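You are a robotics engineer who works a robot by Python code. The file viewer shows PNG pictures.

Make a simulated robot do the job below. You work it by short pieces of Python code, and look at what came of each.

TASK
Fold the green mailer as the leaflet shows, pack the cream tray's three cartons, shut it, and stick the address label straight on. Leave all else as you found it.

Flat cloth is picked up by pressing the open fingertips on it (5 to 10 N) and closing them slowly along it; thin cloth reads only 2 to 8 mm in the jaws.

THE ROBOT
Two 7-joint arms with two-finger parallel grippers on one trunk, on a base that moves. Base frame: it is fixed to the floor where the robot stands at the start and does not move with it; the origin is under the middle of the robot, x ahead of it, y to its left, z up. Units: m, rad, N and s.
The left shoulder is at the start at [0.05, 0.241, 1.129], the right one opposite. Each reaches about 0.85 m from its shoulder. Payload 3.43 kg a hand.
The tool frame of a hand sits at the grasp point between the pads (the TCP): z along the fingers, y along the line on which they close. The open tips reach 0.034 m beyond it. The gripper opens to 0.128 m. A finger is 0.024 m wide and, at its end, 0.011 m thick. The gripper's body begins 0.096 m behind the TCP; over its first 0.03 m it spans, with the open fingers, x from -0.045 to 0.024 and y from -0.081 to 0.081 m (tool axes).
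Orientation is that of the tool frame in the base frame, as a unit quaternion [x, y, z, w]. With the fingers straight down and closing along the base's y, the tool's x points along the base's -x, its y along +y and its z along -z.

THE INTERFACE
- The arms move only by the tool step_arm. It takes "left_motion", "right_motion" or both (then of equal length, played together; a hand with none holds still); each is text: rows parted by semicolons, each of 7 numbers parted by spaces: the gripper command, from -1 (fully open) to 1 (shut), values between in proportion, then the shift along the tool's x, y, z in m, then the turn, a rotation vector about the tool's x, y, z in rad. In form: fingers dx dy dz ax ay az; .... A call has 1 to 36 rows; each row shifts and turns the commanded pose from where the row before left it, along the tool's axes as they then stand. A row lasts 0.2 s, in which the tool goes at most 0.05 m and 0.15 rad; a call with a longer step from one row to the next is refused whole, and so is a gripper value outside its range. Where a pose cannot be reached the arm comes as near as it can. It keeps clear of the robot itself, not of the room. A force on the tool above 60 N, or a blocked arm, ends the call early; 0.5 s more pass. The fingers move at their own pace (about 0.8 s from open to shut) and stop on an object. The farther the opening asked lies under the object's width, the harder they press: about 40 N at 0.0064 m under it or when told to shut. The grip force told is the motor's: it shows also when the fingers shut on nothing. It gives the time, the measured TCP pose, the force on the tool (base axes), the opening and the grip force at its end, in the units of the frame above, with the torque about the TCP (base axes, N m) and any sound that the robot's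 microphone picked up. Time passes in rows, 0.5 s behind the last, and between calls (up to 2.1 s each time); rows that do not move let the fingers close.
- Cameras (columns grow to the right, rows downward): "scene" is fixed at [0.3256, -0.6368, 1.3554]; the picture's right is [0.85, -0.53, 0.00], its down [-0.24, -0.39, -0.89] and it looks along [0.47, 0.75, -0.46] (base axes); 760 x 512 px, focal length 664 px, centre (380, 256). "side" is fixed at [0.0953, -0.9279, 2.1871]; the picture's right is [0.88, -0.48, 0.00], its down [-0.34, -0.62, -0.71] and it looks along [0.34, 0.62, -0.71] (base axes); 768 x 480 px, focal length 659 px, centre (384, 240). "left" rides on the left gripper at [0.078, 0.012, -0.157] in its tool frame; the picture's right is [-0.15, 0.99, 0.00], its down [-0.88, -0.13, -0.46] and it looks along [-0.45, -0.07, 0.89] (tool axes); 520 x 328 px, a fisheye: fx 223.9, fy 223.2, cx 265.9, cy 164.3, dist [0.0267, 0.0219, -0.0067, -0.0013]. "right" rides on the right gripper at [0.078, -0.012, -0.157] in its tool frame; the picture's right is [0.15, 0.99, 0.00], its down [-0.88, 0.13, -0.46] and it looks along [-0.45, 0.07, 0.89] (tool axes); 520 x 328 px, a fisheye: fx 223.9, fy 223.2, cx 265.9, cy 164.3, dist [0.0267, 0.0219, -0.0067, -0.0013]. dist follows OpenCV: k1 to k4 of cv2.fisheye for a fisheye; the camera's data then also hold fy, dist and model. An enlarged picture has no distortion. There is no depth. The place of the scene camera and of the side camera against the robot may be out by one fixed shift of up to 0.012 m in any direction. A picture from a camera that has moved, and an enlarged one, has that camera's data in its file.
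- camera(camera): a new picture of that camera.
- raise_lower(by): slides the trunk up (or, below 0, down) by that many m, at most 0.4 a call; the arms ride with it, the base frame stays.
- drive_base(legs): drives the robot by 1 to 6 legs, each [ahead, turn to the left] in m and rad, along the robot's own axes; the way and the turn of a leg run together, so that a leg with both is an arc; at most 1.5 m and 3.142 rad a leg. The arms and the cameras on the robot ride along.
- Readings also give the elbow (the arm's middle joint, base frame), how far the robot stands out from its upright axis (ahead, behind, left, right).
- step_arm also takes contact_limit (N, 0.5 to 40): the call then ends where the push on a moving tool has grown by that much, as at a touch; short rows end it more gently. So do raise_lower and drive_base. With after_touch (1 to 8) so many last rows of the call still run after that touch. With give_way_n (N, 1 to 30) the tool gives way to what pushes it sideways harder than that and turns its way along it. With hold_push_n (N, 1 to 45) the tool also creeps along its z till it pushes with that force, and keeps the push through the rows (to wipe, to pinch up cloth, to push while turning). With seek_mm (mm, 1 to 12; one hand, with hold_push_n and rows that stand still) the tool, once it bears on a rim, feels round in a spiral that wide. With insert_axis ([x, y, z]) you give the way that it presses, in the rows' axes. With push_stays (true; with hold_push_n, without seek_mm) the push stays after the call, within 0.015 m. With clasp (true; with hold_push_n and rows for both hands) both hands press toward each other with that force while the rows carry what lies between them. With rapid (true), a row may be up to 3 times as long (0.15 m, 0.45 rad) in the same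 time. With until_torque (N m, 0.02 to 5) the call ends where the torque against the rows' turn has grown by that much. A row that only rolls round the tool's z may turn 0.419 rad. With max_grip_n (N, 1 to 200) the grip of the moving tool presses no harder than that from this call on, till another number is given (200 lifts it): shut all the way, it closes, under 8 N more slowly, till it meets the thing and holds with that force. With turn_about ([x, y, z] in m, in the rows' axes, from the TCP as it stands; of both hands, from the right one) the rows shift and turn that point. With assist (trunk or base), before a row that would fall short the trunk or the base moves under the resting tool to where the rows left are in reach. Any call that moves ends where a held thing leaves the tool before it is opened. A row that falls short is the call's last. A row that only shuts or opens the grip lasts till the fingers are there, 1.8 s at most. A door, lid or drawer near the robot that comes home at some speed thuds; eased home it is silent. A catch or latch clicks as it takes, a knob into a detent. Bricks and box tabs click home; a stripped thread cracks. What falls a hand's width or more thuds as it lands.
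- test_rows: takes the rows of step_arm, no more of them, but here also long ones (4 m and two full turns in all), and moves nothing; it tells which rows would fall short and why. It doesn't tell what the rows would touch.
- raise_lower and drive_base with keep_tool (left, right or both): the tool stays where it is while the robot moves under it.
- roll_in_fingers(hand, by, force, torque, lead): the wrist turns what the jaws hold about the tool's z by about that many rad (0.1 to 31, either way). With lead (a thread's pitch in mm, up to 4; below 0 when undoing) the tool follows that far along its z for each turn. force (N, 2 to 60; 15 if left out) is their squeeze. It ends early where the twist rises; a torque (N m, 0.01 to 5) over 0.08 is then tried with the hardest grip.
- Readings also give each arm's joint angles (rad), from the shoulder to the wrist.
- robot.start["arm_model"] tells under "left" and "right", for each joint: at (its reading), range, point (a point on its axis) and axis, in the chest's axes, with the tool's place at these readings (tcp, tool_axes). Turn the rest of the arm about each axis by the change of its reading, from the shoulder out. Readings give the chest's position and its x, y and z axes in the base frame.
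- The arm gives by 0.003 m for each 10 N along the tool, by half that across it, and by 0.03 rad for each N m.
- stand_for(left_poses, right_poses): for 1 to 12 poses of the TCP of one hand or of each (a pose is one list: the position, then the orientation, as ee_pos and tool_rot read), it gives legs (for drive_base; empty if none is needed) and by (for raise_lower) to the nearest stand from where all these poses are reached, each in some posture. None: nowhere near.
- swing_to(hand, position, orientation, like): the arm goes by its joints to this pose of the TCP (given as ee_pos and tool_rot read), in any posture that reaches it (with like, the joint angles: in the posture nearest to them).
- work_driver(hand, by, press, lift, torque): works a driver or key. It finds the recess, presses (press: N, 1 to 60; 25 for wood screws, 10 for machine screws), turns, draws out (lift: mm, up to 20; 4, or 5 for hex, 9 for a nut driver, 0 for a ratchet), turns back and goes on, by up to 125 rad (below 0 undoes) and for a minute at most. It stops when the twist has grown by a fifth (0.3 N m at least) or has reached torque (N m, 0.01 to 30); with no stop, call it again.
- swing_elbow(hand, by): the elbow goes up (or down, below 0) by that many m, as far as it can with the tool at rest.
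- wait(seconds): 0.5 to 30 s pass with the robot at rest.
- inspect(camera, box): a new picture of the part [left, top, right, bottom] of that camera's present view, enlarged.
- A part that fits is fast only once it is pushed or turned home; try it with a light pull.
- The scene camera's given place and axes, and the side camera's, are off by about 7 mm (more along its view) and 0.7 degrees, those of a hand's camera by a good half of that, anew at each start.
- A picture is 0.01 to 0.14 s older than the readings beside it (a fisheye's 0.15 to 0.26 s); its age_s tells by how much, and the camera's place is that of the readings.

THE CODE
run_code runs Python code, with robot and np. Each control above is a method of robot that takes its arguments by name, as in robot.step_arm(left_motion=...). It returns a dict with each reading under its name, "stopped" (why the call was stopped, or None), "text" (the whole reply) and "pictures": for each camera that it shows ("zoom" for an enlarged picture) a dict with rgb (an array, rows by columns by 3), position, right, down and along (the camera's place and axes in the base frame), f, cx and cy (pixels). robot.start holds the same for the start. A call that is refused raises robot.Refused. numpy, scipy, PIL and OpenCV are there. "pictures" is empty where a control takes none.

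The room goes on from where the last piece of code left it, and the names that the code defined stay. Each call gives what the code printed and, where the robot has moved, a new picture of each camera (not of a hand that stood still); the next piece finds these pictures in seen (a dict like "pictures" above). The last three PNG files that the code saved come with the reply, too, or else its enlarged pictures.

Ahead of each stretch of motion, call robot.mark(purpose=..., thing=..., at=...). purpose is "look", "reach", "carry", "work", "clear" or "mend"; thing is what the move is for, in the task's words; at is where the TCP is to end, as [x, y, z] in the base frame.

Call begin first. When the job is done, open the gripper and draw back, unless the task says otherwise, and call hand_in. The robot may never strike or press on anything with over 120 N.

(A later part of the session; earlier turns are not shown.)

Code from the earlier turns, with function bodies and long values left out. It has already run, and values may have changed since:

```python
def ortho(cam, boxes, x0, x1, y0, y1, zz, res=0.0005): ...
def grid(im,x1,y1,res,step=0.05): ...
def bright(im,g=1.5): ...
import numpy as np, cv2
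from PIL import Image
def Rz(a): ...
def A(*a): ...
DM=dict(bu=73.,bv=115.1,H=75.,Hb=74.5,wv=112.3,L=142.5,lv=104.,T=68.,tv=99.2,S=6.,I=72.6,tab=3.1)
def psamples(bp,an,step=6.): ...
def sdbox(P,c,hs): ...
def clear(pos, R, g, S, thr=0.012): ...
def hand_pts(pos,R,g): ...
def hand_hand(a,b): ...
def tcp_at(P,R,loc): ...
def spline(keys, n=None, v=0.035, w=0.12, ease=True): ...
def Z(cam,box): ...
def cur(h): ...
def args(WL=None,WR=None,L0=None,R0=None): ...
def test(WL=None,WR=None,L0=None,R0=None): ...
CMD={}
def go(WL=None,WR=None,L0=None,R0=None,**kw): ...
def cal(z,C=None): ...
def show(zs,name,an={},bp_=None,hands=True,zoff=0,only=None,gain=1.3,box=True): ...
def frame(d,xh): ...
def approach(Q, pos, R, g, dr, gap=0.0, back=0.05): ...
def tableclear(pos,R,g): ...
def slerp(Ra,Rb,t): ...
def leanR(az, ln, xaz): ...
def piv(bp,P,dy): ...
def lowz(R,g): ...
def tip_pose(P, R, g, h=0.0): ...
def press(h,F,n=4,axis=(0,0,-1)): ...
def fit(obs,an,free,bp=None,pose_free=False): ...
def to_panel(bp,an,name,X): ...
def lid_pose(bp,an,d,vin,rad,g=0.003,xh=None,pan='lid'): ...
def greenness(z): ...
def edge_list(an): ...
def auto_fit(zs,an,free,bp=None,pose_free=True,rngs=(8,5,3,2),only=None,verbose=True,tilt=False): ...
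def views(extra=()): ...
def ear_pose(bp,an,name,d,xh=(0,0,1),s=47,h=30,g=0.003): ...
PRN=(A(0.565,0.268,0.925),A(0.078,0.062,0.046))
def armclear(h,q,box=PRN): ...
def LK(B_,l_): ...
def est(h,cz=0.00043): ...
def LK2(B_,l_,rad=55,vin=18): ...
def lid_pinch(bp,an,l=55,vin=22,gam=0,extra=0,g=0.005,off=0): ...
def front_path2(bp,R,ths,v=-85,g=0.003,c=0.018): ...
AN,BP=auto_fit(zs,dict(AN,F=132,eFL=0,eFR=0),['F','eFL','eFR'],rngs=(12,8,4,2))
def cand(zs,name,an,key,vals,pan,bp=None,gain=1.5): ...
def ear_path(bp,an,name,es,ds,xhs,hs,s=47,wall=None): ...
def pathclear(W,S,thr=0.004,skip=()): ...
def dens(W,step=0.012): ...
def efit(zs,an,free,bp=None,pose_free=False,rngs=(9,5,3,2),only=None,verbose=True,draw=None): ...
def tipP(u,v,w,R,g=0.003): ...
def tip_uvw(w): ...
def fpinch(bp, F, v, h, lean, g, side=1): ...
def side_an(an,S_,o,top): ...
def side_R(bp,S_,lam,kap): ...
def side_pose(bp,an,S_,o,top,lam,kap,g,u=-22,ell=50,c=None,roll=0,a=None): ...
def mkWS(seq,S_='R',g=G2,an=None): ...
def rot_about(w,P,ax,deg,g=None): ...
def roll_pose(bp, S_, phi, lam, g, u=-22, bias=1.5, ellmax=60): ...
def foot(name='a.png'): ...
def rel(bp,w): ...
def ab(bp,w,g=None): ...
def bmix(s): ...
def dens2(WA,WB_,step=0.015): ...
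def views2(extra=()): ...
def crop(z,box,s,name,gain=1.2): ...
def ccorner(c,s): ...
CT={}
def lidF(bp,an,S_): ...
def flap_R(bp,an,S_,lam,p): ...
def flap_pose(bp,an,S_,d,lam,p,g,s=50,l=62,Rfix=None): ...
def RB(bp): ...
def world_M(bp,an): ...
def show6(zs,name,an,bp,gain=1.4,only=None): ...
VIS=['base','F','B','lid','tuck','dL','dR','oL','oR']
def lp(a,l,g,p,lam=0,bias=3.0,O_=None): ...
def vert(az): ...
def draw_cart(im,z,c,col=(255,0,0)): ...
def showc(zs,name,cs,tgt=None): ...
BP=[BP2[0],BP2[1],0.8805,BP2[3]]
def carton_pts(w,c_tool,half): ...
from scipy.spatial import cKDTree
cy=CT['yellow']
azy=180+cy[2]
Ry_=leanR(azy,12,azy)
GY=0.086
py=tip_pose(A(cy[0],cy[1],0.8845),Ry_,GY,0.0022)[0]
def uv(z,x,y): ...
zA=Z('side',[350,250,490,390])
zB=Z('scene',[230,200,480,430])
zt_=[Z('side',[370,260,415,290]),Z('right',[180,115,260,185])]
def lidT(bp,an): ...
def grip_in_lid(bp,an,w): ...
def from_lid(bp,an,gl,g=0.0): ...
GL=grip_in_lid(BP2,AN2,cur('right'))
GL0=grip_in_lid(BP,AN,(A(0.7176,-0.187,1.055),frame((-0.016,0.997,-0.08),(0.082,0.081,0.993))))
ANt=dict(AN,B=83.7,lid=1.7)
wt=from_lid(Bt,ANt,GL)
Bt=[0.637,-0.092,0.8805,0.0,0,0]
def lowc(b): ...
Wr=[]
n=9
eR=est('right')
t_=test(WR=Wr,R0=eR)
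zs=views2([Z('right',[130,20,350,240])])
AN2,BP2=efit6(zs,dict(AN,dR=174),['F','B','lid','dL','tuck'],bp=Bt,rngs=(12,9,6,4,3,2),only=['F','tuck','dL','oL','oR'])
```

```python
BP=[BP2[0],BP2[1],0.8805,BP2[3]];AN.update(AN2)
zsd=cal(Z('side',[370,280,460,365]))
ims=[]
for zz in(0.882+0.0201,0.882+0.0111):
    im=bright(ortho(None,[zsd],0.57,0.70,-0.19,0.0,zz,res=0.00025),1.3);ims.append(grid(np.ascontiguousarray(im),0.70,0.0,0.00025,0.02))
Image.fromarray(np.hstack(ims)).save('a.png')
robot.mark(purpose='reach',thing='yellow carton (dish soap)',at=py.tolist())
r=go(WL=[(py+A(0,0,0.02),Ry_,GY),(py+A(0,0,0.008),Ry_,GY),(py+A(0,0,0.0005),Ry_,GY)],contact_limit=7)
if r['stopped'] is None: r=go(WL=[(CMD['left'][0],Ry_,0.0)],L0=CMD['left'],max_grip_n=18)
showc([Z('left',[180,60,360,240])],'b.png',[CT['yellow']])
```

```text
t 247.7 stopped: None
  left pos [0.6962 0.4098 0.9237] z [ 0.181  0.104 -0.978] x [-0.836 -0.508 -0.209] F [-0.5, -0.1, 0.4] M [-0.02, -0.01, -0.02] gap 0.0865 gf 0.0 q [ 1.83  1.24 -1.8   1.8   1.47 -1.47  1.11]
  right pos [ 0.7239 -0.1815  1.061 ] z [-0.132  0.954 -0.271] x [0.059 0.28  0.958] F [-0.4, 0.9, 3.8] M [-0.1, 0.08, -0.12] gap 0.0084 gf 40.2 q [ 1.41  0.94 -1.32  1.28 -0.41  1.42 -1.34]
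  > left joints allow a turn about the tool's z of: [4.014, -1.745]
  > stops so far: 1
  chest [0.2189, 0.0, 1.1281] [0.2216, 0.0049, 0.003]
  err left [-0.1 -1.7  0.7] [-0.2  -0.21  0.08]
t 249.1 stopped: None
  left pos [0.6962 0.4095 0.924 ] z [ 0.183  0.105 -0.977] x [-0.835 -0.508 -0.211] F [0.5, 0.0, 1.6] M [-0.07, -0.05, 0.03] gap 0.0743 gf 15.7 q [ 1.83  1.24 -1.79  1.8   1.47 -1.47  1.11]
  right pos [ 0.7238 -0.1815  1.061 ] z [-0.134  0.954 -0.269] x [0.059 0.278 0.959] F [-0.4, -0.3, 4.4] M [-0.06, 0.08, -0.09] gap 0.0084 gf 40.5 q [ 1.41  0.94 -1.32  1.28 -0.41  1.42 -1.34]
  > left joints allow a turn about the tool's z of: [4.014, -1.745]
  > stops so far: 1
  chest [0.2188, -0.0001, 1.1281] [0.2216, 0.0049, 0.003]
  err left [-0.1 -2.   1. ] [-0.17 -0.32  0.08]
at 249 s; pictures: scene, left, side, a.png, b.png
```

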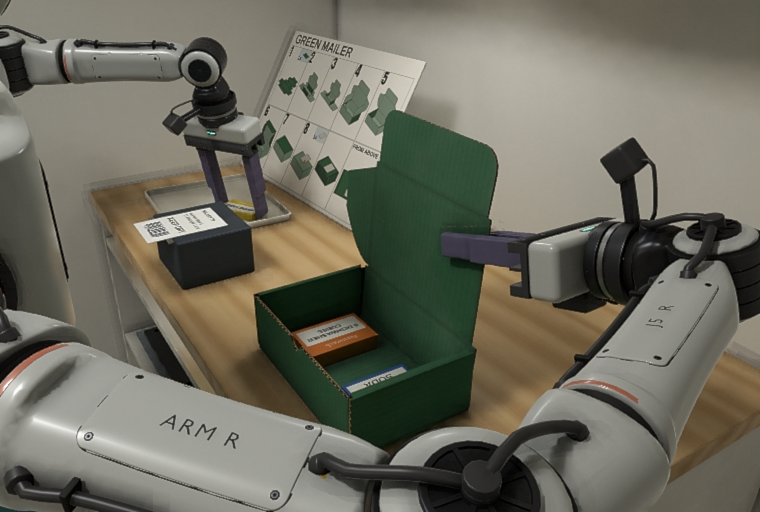

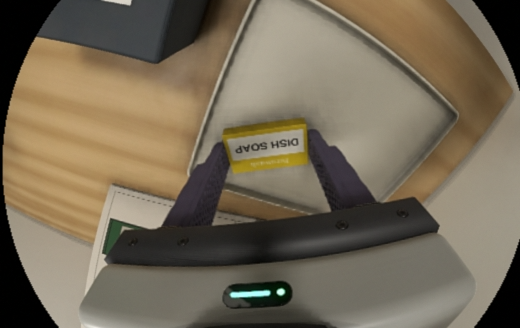

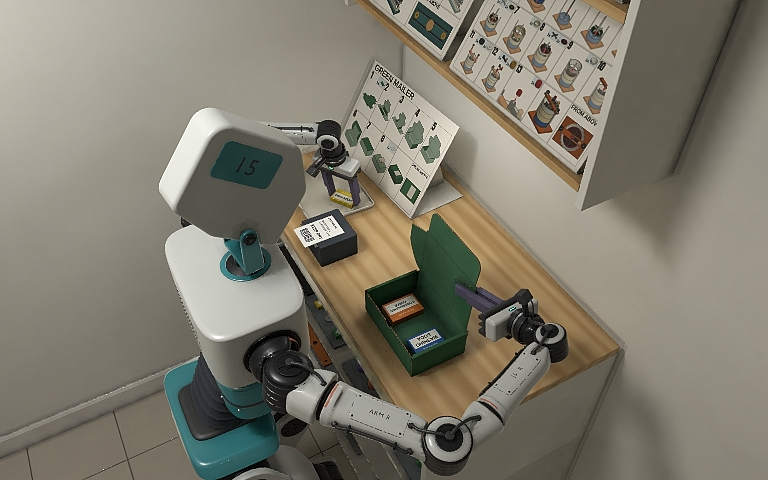

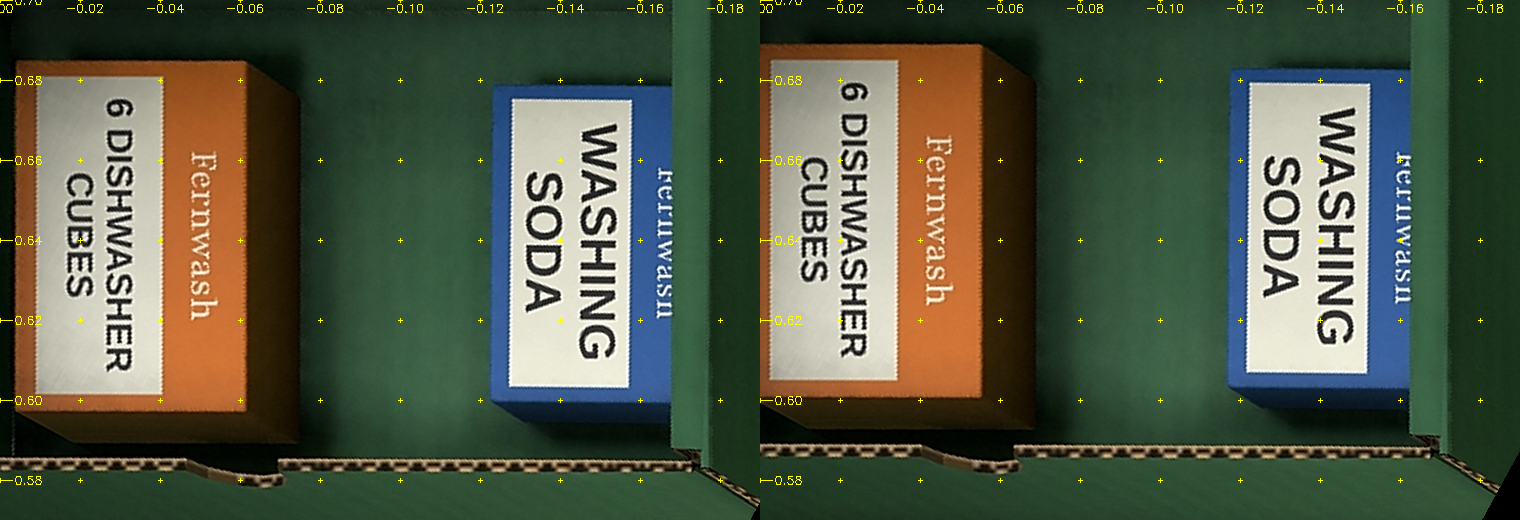

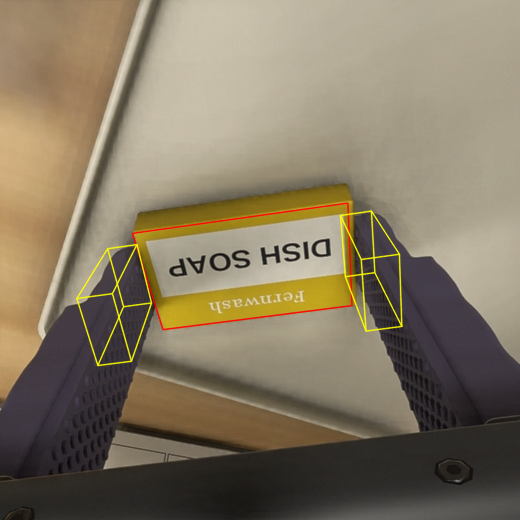

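```python
cl=cur('left');cw=A(cy[0],cy[1],0.8845+0.0063);cty=cl[1].T@(cw-cl[0]);print(cty)
Rp=Rz(BP[3]+90-azy)@cl[1]
cc=A(BP[0]-0.005,-0.0893,0.882+0.0063+0.0005);pp=cc-Rp@cty
Rcar=Rz(cy[2]);Gy=(np.array([[x,y,z] for x in np.linspace(-1,1,5) for y in np.linspace(-1,1,7) for z in(-1,1)])*A(0.0222,0.037,0.0063))@Rcar.T+cw;Gy=(Gy-cl[0])@cl[1]
K=[(cl[0],cl[1],0.0),(cl[0]+A(-0.002,0.0,0.04),cl[1],0.0),(cl[0]+A(-0.012,-0.025,0.10),slerp(cl[1],Rp,0.1),0.0),(A(0.66,0.27,1.045),slerp(cl[1],Rp,0.45),0.0),(A(0.635,0.09,1.045),slerp(cl[1],Rp,0.85),0.0),(pp+A(-0.001,0.045,0.112),Rp,0.0),(pp+A(0,0.002,0.07),Rp,0.0),(pp+A(0,0,0.024),Rp,0.0)]
Wb=spline(K,v=0.042,w=0.135,ease=True);print(len(Wb))
S=psamples(BP,AN,4.);T_=cKDTree(np.vstack(list(S.values())));Wd=dens(Wb,0.01)
cb_=min(T_.query(w[0]+Gy@w[1].T)[0].min() for w in Wd);cp_=min(sdbox(w[0]+Gy@w[1].T,*PRN).min() for w in Wd);hp_=min(sdbox(hand_pts(*w),*PRN).min() for w in Wd)
pc=pathclear(Wd+[(pp,Rp,0.081)],S,0.012);hh_=min(hand_hand(w,cur('right'))[0] for w in Wb+[(pp,Rp,0.081)]);print(cb_,cp_,hp_,pc,hh_)
t_=test(WL=Wb)
```

```text
[-0.00098488  0.00180331  0.03416871]
24
0.026002060421494798 0.0321681212562844 0.038260485450478623 [(73, [(12.0, 'body', 'lid')]), (74, [(11.2, 'body', 'lid')]), (75, [(10.5, 'body', 'lid')]), (76, [(4.0, 'tip+1', 'base'), (4.5, 'tip-1', 'base')])] 42
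TEST: every row is in reach
at 249 s; pictures: scene, side
```

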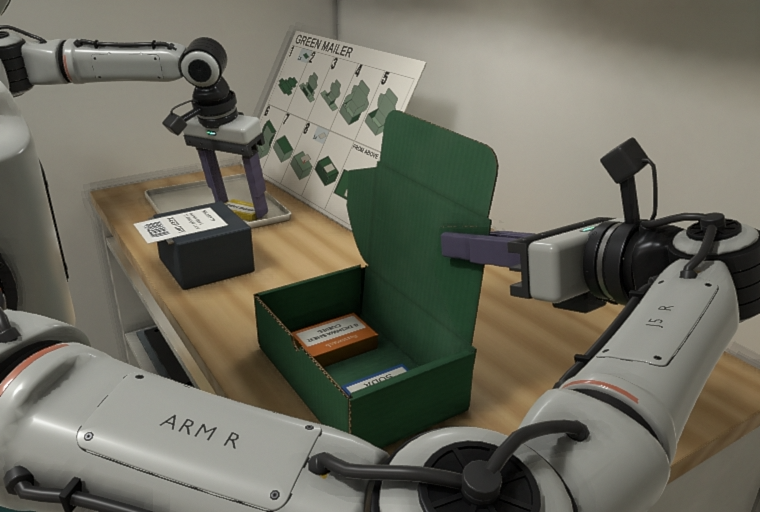

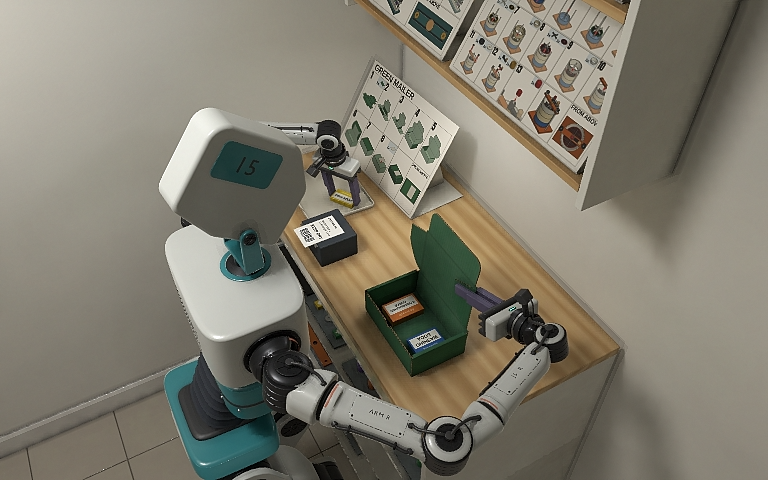

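```python
import inspect as _i
print(cur('left') if True else None)
print(cur('right'))
print(len(Wb), Wb[0], Wb[-1])
print(pp, Rp)
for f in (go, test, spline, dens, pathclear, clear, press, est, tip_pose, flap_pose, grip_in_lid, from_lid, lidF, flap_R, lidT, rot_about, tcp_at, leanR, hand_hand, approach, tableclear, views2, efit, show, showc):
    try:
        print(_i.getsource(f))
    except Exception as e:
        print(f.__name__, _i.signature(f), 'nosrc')
```

```text
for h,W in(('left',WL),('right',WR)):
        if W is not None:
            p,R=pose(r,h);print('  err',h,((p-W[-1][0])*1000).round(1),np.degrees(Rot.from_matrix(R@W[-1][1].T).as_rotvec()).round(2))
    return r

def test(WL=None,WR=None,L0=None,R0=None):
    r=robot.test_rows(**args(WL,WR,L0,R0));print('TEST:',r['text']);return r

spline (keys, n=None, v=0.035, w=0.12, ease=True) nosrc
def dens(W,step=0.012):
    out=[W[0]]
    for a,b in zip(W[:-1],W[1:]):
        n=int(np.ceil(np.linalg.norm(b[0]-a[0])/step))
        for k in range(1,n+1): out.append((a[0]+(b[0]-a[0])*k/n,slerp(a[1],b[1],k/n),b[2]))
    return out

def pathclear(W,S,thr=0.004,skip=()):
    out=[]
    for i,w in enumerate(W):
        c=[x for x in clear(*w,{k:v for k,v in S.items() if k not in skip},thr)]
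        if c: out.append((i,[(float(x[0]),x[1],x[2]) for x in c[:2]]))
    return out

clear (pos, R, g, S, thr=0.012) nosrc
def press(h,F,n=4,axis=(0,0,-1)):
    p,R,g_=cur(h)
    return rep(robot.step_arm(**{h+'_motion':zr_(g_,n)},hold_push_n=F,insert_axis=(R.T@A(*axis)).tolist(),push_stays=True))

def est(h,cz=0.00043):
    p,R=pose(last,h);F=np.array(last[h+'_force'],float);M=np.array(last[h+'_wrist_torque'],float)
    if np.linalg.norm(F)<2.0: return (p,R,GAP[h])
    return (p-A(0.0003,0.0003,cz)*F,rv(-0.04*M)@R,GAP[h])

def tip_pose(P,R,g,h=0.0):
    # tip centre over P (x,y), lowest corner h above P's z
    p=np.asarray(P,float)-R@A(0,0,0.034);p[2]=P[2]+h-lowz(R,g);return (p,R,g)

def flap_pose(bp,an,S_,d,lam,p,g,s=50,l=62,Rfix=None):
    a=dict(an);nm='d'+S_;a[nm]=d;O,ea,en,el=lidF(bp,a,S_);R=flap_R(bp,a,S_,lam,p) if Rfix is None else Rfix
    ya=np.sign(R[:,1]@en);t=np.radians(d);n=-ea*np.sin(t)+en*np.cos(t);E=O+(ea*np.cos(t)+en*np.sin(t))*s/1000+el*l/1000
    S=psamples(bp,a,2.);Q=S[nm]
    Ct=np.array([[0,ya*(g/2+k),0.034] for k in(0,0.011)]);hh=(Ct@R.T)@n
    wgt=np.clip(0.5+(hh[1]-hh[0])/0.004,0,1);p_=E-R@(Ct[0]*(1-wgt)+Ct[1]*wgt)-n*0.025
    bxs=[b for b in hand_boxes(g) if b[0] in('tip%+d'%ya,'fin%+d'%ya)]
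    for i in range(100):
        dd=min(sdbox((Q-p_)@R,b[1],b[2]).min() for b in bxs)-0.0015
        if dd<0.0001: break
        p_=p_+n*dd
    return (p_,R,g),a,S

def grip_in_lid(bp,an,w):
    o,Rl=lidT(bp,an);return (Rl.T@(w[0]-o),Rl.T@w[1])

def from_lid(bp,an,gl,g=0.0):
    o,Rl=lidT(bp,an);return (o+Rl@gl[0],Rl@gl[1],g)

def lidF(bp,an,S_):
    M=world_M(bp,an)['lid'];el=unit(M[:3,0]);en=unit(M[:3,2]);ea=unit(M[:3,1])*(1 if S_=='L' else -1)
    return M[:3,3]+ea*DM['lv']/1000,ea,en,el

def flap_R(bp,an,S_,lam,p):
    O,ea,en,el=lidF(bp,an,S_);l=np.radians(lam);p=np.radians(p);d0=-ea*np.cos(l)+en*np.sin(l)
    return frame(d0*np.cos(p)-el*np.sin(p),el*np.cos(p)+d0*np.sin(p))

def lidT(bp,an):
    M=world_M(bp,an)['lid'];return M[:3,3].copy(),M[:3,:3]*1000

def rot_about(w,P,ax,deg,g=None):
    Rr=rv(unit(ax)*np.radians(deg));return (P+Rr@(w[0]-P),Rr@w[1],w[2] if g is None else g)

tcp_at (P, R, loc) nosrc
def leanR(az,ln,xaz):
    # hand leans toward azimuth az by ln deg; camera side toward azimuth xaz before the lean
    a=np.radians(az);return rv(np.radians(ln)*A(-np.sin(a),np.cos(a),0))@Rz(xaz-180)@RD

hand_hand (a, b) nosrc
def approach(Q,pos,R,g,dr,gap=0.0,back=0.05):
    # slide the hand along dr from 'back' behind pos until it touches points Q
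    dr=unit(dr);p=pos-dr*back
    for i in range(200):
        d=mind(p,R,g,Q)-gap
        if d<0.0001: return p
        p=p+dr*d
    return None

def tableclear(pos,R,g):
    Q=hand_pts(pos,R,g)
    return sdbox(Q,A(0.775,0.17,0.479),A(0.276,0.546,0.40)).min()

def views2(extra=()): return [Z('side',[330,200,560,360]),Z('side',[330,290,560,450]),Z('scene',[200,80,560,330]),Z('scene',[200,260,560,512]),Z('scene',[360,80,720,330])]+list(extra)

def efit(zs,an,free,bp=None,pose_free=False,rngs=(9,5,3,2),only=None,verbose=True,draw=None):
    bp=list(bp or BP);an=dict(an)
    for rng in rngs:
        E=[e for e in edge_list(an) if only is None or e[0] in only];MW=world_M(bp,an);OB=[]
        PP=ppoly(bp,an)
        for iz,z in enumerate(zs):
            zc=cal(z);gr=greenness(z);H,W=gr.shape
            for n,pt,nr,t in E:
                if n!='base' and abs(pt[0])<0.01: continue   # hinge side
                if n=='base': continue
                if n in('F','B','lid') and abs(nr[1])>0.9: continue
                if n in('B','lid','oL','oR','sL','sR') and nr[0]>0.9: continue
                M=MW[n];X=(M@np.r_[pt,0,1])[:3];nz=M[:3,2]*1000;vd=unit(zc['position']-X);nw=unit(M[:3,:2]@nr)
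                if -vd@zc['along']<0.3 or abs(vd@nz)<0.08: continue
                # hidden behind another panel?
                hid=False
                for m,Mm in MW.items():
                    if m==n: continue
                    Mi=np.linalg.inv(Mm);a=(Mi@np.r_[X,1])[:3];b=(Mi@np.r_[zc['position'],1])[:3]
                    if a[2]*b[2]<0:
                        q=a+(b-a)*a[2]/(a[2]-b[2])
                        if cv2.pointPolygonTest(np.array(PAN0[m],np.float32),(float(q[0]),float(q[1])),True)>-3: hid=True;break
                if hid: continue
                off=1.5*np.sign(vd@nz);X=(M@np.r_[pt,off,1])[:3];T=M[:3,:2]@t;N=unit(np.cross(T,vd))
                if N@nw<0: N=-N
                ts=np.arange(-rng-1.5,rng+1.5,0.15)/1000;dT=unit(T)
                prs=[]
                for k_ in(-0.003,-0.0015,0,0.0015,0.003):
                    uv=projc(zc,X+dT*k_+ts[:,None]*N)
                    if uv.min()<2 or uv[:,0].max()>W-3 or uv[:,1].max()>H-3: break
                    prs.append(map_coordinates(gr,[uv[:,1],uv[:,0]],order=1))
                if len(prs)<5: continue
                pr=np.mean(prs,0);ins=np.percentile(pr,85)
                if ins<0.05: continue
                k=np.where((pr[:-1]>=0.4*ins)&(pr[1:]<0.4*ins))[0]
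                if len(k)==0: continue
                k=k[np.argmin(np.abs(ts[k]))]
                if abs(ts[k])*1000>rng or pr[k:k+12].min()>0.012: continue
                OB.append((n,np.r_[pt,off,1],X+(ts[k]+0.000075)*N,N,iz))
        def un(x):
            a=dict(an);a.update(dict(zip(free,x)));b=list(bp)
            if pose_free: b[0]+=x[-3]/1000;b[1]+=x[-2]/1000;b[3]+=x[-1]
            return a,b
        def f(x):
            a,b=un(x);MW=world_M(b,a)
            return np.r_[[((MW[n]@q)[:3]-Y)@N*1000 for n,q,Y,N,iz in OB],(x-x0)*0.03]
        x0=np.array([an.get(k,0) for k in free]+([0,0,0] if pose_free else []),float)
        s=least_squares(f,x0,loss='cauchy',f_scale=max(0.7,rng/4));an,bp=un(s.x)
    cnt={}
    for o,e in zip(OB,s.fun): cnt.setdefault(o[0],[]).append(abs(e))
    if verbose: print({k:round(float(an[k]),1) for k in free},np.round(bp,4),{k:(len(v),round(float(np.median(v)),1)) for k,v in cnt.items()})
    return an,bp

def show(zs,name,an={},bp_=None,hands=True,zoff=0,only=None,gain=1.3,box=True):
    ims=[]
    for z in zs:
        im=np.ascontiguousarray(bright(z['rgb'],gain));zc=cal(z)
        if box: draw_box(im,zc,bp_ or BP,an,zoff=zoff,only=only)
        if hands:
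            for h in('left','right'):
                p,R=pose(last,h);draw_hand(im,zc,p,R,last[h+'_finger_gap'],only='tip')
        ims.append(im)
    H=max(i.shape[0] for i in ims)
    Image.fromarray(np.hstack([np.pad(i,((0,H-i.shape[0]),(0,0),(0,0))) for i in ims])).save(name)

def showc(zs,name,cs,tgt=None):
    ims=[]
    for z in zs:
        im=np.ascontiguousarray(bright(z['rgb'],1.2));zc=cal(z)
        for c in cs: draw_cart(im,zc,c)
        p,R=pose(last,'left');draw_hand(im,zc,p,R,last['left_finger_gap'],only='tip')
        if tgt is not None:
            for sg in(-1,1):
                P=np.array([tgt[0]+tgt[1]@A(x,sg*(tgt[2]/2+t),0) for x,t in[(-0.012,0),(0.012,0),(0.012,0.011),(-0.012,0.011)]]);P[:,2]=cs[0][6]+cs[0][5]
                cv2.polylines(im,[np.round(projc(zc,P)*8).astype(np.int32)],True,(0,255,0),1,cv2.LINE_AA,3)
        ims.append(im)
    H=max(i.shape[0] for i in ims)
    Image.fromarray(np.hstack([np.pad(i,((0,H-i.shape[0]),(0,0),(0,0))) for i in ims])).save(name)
at 249 s; pictures: none, as the robot has not moved
```

```python
np.set_printoptions(suppress=True,precision=4)
print(cur('left'));print(cur('right'))
for w in Wb: print(w[0],w[1][:,2],w[1][:,1],round(w[2],4))
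print(pp, Rp)
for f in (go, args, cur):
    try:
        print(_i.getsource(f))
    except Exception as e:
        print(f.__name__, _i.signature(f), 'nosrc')
print(DM); print(AN); print(CT)
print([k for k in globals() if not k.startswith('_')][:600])
```

```text
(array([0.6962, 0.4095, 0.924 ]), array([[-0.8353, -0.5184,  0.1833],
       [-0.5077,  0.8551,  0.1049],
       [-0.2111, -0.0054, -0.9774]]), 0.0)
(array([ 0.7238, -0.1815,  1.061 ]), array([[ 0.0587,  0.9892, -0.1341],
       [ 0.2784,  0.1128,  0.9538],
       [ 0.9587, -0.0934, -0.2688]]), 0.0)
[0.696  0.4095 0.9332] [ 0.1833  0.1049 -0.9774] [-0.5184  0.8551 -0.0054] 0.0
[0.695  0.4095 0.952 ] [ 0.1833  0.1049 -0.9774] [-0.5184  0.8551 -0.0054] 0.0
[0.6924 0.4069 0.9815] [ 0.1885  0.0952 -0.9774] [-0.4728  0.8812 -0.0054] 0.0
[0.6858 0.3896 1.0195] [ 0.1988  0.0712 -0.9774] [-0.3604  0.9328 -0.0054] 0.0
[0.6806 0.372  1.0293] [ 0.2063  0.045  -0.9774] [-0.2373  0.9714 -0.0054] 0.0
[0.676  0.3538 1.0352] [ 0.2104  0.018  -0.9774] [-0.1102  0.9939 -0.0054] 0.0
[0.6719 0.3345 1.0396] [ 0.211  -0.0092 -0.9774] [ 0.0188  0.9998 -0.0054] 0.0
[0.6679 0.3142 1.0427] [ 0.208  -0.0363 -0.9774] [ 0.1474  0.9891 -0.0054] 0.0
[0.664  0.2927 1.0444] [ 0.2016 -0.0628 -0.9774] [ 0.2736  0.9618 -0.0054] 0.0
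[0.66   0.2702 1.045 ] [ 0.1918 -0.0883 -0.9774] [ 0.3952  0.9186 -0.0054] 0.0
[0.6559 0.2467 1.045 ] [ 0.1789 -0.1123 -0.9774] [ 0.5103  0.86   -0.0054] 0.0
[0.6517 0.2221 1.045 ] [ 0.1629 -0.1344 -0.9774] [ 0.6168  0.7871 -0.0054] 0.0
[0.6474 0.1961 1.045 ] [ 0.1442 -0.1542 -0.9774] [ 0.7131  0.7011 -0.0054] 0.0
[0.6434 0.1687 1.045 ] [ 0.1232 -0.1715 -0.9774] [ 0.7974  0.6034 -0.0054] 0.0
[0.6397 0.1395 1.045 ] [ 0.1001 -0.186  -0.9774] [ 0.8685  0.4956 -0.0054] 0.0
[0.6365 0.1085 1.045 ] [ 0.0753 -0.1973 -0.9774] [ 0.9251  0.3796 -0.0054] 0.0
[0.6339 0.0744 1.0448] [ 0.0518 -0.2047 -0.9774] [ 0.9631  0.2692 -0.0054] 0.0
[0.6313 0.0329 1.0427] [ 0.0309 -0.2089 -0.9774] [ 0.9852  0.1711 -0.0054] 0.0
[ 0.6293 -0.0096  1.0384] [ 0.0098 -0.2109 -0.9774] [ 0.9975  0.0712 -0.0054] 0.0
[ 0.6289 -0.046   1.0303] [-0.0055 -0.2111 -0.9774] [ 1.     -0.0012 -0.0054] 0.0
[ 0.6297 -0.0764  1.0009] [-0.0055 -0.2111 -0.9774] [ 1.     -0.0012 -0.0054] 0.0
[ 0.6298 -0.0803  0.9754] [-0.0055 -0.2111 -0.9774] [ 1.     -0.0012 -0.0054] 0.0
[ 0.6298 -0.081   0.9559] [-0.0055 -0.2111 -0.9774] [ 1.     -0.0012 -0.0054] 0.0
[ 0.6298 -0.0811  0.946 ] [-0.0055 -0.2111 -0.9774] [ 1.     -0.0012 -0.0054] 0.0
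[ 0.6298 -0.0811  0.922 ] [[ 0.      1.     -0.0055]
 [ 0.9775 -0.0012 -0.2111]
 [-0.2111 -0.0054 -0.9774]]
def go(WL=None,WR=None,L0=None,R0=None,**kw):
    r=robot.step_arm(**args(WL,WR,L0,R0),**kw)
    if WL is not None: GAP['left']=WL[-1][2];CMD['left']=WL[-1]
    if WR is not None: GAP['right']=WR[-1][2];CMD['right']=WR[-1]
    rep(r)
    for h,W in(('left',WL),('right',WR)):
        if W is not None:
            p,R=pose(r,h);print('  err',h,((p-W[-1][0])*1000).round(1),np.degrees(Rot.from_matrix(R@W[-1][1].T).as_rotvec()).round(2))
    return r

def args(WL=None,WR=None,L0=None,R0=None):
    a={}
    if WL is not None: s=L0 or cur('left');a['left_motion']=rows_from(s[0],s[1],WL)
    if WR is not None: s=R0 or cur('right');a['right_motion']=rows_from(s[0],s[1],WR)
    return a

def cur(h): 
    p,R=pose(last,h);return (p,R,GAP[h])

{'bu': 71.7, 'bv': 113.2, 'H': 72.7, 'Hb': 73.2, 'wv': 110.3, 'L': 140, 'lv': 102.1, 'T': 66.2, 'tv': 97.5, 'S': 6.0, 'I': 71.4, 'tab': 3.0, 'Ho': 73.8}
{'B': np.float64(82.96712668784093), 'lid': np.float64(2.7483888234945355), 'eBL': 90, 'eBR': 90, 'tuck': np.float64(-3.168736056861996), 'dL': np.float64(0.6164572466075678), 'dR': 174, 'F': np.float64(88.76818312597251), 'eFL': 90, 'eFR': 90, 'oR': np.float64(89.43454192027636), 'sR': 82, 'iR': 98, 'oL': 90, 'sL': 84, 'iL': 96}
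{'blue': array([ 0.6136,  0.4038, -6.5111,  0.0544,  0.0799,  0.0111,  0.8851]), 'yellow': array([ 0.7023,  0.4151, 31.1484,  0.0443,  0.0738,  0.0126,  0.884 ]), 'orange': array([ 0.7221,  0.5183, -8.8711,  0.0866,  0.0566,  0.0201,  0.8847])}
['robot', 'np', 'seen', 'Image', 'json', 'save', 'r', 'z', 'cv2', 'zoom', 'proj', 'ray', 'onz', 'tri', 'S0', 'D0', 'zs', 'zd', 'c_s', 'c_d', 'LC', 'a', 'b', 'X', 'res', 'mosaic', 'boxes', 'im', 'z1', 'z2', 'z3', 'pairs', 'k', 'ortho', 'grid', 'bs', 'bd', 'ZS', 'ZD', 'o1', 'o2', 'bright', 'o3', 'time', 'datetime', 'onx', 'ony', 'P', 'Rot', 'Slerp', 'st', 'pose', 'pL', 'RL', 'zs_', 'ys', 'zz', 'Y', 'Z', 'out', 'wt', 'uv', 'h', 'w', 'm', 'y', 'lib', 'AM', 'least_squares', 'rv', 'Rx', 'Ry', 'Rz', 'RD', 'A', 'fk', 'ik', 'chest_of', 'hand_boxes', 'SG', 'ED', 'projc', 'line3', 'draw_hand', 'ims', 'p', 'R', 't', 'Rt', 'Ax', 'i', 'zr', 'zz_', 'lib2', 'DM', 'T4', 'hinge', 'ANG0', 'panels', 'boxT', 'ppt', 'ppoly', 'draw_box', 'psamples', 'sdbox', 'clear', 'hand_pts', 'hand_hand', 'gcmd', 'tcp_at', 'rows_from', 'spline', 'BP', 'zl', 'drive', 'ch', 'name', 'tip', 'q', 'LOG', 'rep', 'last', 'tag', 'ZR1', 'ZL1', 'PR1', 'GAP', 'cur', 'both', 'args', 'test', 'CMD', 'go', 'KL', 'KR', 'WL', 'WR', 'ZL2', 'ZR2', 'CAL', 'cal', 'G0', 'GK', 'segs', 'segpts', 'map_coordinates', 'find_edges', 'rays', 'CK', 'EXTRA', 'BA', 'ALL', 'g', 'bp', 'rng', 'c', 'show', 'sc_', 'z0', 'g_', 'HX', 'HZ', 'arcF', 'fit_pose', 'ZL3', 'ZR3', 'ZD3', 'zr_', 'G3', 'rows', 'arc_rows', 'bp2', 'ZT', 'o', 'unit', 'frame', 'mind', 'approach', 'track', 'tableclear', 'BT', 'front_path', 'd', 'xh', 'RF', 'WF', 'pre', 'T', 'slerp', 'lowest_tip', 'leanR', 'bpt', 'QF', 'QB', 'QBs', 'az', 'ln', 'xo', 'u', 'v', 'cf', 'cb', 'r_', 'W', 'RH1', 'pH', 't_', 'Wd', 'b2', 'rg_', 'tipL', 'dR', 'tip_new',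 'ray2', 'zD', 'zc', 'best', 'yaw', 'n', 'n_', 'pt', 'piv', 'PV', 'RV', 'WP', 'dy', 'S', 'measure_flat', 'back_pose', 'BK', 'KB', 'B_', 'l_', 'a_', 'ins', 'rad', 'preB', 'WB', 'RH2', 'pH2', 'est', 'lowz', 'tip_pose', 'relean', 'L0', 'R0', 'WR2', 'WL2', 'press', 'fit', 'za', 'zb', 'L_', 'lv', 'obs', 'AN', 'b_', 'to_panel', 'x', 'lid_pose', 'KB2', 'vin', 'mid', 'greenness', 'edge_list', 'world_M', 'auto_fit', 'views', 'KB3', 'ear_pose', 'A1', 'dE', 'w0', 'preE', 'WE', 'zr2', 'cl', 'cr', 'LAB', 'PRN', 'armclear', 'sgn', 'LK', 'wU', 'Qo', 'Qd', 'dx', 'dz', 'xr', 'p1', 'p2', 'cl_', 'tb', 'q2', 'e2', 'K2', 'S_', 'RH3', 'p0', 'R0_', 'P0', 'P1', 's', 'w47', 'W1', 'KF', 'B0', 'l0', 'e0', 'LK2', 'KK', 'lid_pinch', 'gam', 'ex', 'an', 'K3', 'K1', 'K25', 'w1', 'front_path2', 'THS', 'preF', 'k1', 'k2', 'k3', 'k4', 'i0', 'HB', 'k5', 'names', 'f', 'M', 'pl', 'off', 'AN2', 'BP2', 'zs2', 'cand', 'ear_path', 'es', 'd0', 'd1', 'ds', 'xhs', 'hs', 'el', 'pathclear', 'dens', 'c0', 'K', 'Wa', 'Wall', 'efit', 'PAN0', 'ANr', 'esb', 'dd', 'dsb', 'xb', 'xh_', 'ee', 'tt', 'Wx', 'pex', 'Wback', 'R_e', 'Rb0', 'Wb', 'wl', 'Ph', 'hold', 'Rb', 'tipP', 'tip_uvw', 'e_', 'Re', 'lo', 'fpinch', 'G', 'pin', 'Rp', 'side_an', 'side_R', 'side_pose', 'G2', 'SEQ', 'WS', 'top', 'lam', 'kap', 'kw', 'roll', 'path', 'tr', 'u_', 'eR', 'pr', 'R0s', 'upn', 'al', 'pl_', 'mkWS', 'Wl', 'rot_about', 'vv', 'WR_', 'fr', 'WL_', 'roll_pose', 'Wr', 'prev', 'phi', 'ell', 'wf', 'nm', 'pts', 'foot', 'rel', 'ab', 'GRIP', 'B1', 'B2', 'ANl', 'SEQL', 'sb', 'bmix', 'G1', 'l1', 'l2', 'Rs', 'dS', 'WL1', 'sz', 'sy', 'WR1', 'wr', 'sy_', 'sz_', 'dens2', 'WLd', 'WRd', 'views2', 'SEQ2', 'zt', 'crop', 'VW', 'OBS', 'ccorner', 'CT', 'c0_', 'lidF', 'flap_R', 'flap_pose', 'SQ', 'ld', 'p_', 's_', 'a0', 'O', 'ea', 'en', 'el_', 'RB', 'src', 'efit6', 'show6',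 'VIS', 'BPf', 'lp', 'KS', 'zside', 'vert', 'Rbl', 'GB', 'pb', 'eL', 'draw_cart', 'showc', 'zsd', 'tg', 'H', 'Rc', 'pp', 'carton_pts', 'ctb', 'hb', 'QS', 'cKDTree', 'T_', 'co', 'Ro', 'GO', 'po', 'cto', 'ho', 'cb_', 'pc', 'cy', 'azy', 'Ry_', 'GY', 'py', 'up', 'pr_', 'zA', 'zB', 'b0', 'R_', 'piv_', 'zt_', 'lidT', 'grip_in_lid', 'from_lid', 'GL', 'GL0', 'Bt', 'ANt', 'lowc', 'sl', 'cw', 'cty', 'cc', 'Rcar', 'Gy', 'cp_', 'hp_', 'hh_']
at 249 s; pictures: none, as the robot has not moved
```

```python
a=robot.camera(camera='scene')['pictures']['scene'];b=robot.camera(camera='side')['pictures']['side']
Image.fromarray(a['rgb']).save('s1.png');Image.fromarray(b['rgb']).save('s2.png')
z=Z('side',[300,160,600,400]);Image.fromarray(z['rgb']).save('s3.png')
```

```text
at 249 s; pictures: s1.png, s2.png, s3.png
```

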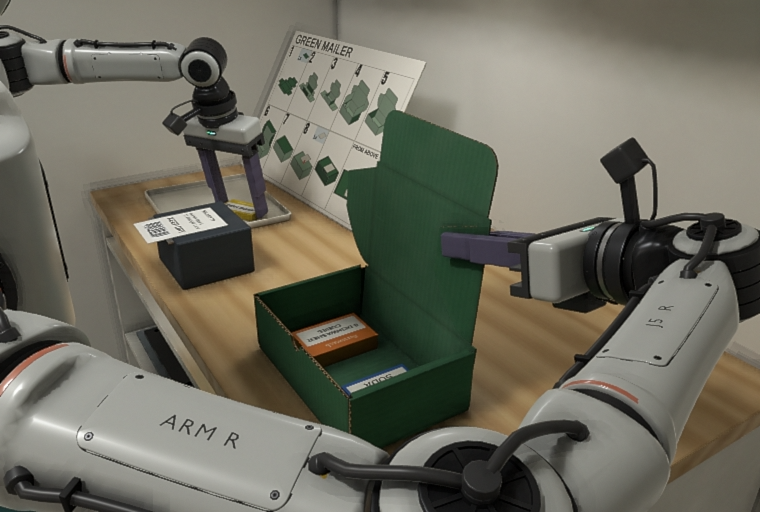

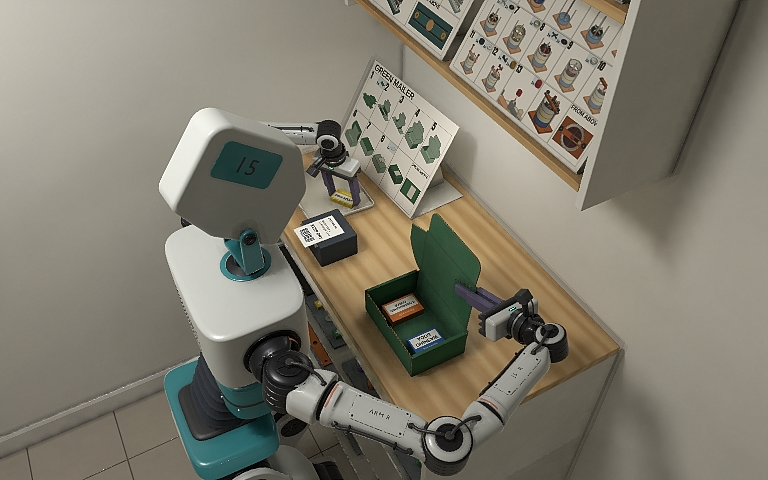

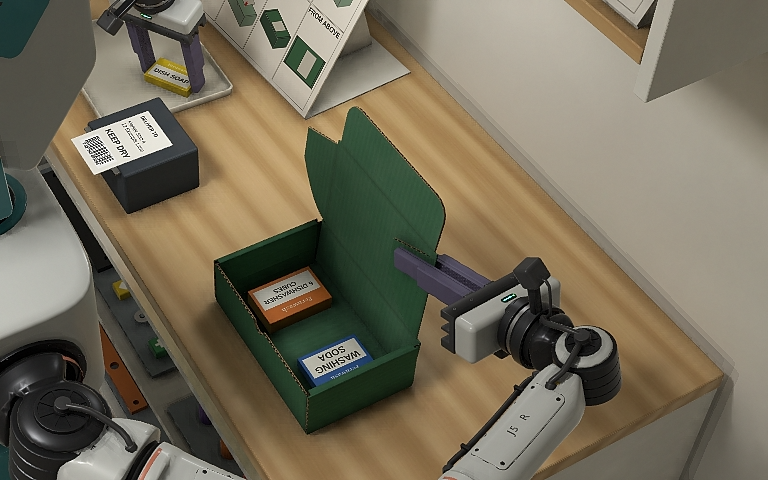

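```python
robot.mark(purpose='carry',thing='yellow carton into the green mailer',at=pp.tolist())
r=go(WL=Wb)
zA=Z('side',[350,250,490,370]);zB=Z('scene',[240,230,490,430]);zC=robot.camera(camera='left')['pictures']['left']
Image.fromarray(zA['rgb']).save('s1.png');Image.fromarray(zB['rgb']).save('s2.png')
```

```text
t 254.2 stopped: None
  left pos [ 0.632  -0.0806  0.9437] z [-0.008 -0.216 -0.976] x [-0.004  0.976 -0.216] F [-0.5, 0.5, -0.3] M [-0.02, 0.0, -0.02] gap 0.0742 gf 14.7 q [ 1.71  0.15 -1.6   1.6   1.75 -1.35 -0.13]
  right pos [ 0.7239 -0.1815  1.0609] z [-0.134  0.955 -0.265] x [0.059 0.275 0.96 ] F [-0.8, 0.4, 4.5] M [-0.04, 0.11, -0.05] gap 0.0084 gf 39.5 q [ 1.4   0.94 -1.32  1.28 -0.41  1.42 -1.35]
  > left joints allow a turn about the tool's z of: [2.793, -3.665]
  > stops so far: 1
  chest [0.219, -0.0009, 1.1318] [0.2216, 0.0049, 0.003]
  err left [ 2.2  0.5 -2.3] [-0.31  0.19  0.18]
at 254 s; pictures: scene, left, side, s1.png, s2.png
```

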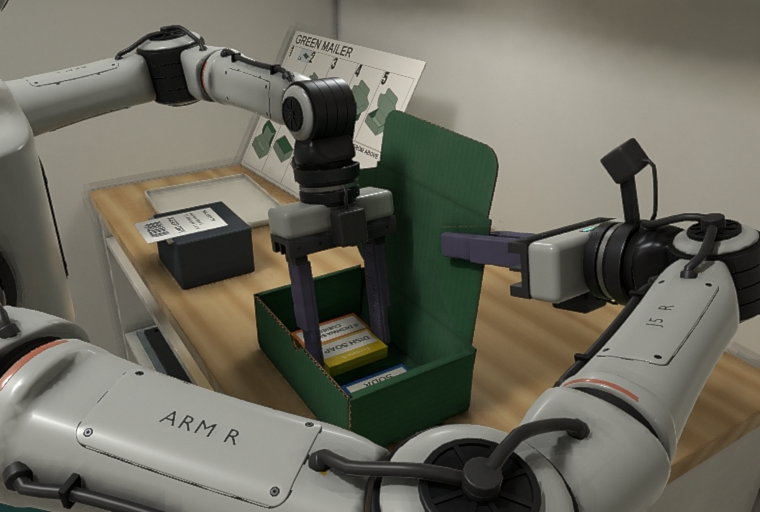

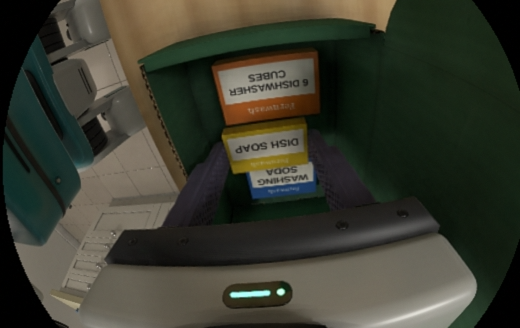

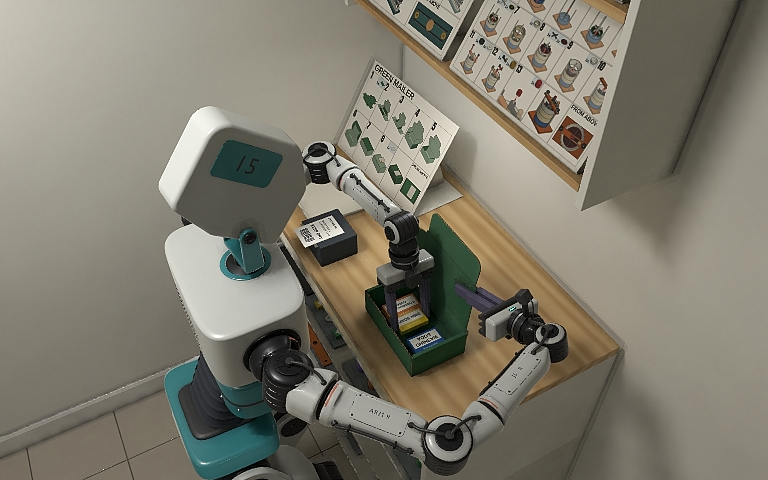

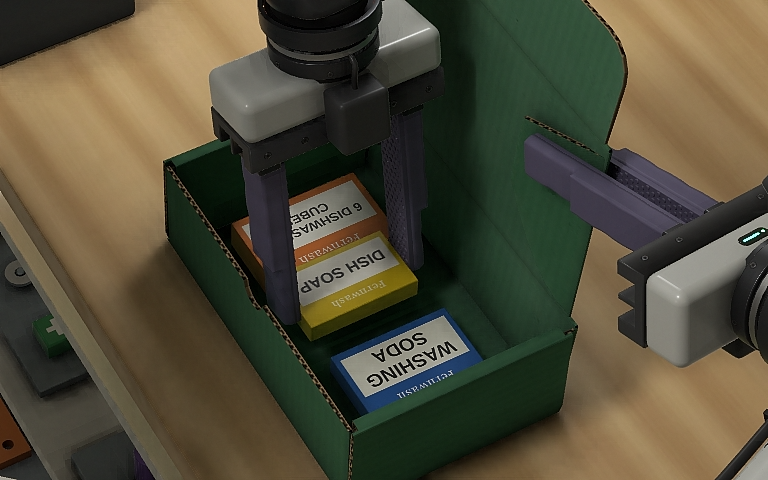

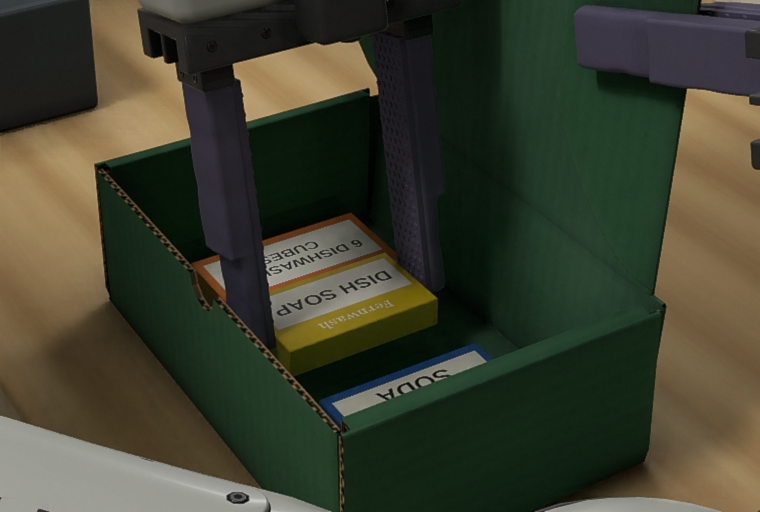

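```python
L0=CMD['left']
W=[(pp+A(0,0,h),Rp,0.0) for h in (0.018,0.012,0.007,0.003,0.0,-0.002)]
r=go(WL=W,L0=cur('left'),contact_limit=3)
zA=Z('side',[350,250,490,370]);zB=Z('scene',[240,230,490,430])
Image.fromarray(zA['rgb']).save('s1.png');Image.fromarray(zB['rgb']).save('s2.png')
```

```text
t 256.2 stopped: stopped in row 6 (left hand): the force on the tool changed by as much as was asked; the commanded pose now lies on the row's line, as far along as the tool got
  left pos [ 0.629  -0.08    0.9226] z [-0.002 -0.208 -0.978] x [-0.005  0.978 -0.208] F [0.8, 0.2, -0.4] M [-0.03, 0.04, 0.06] gap 0.0742 gf 15.0 q [ 1.7   0.14 -1.64  1.61  1.72 -1.31 -0.11]
  right pos [ 0.7236 -0.1815  1.061 ] z [-0.13   0.955 -0.265] x [0.058 0.274 0.96 ] F [0.4, 0.0, 1.2] M [-0.23, 0.07, -0.01] gap 0.0084 gf 39.9 q [ 1.4   0.94 -1.32  1.28 -0.41  1.42 -1.35]
  > left joints allow a turn about the tool's z of: [2.793, -3.142]
  > stops so far: 1
  > stopped in row 6 (left hand): the force on the tool changed by as much as was asked; the commanded pose now lies on the row's line, as far along as the tool got
  chest [0.2192, 0.0001, 1.1312] [0.2216, 0.0049, 0.003]
  err left [-0.8  1.1  2.6] [ 0.18 -0.12  0.29]
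at 256 s; pictures: scene, left, side, s1.png, s2.png
```

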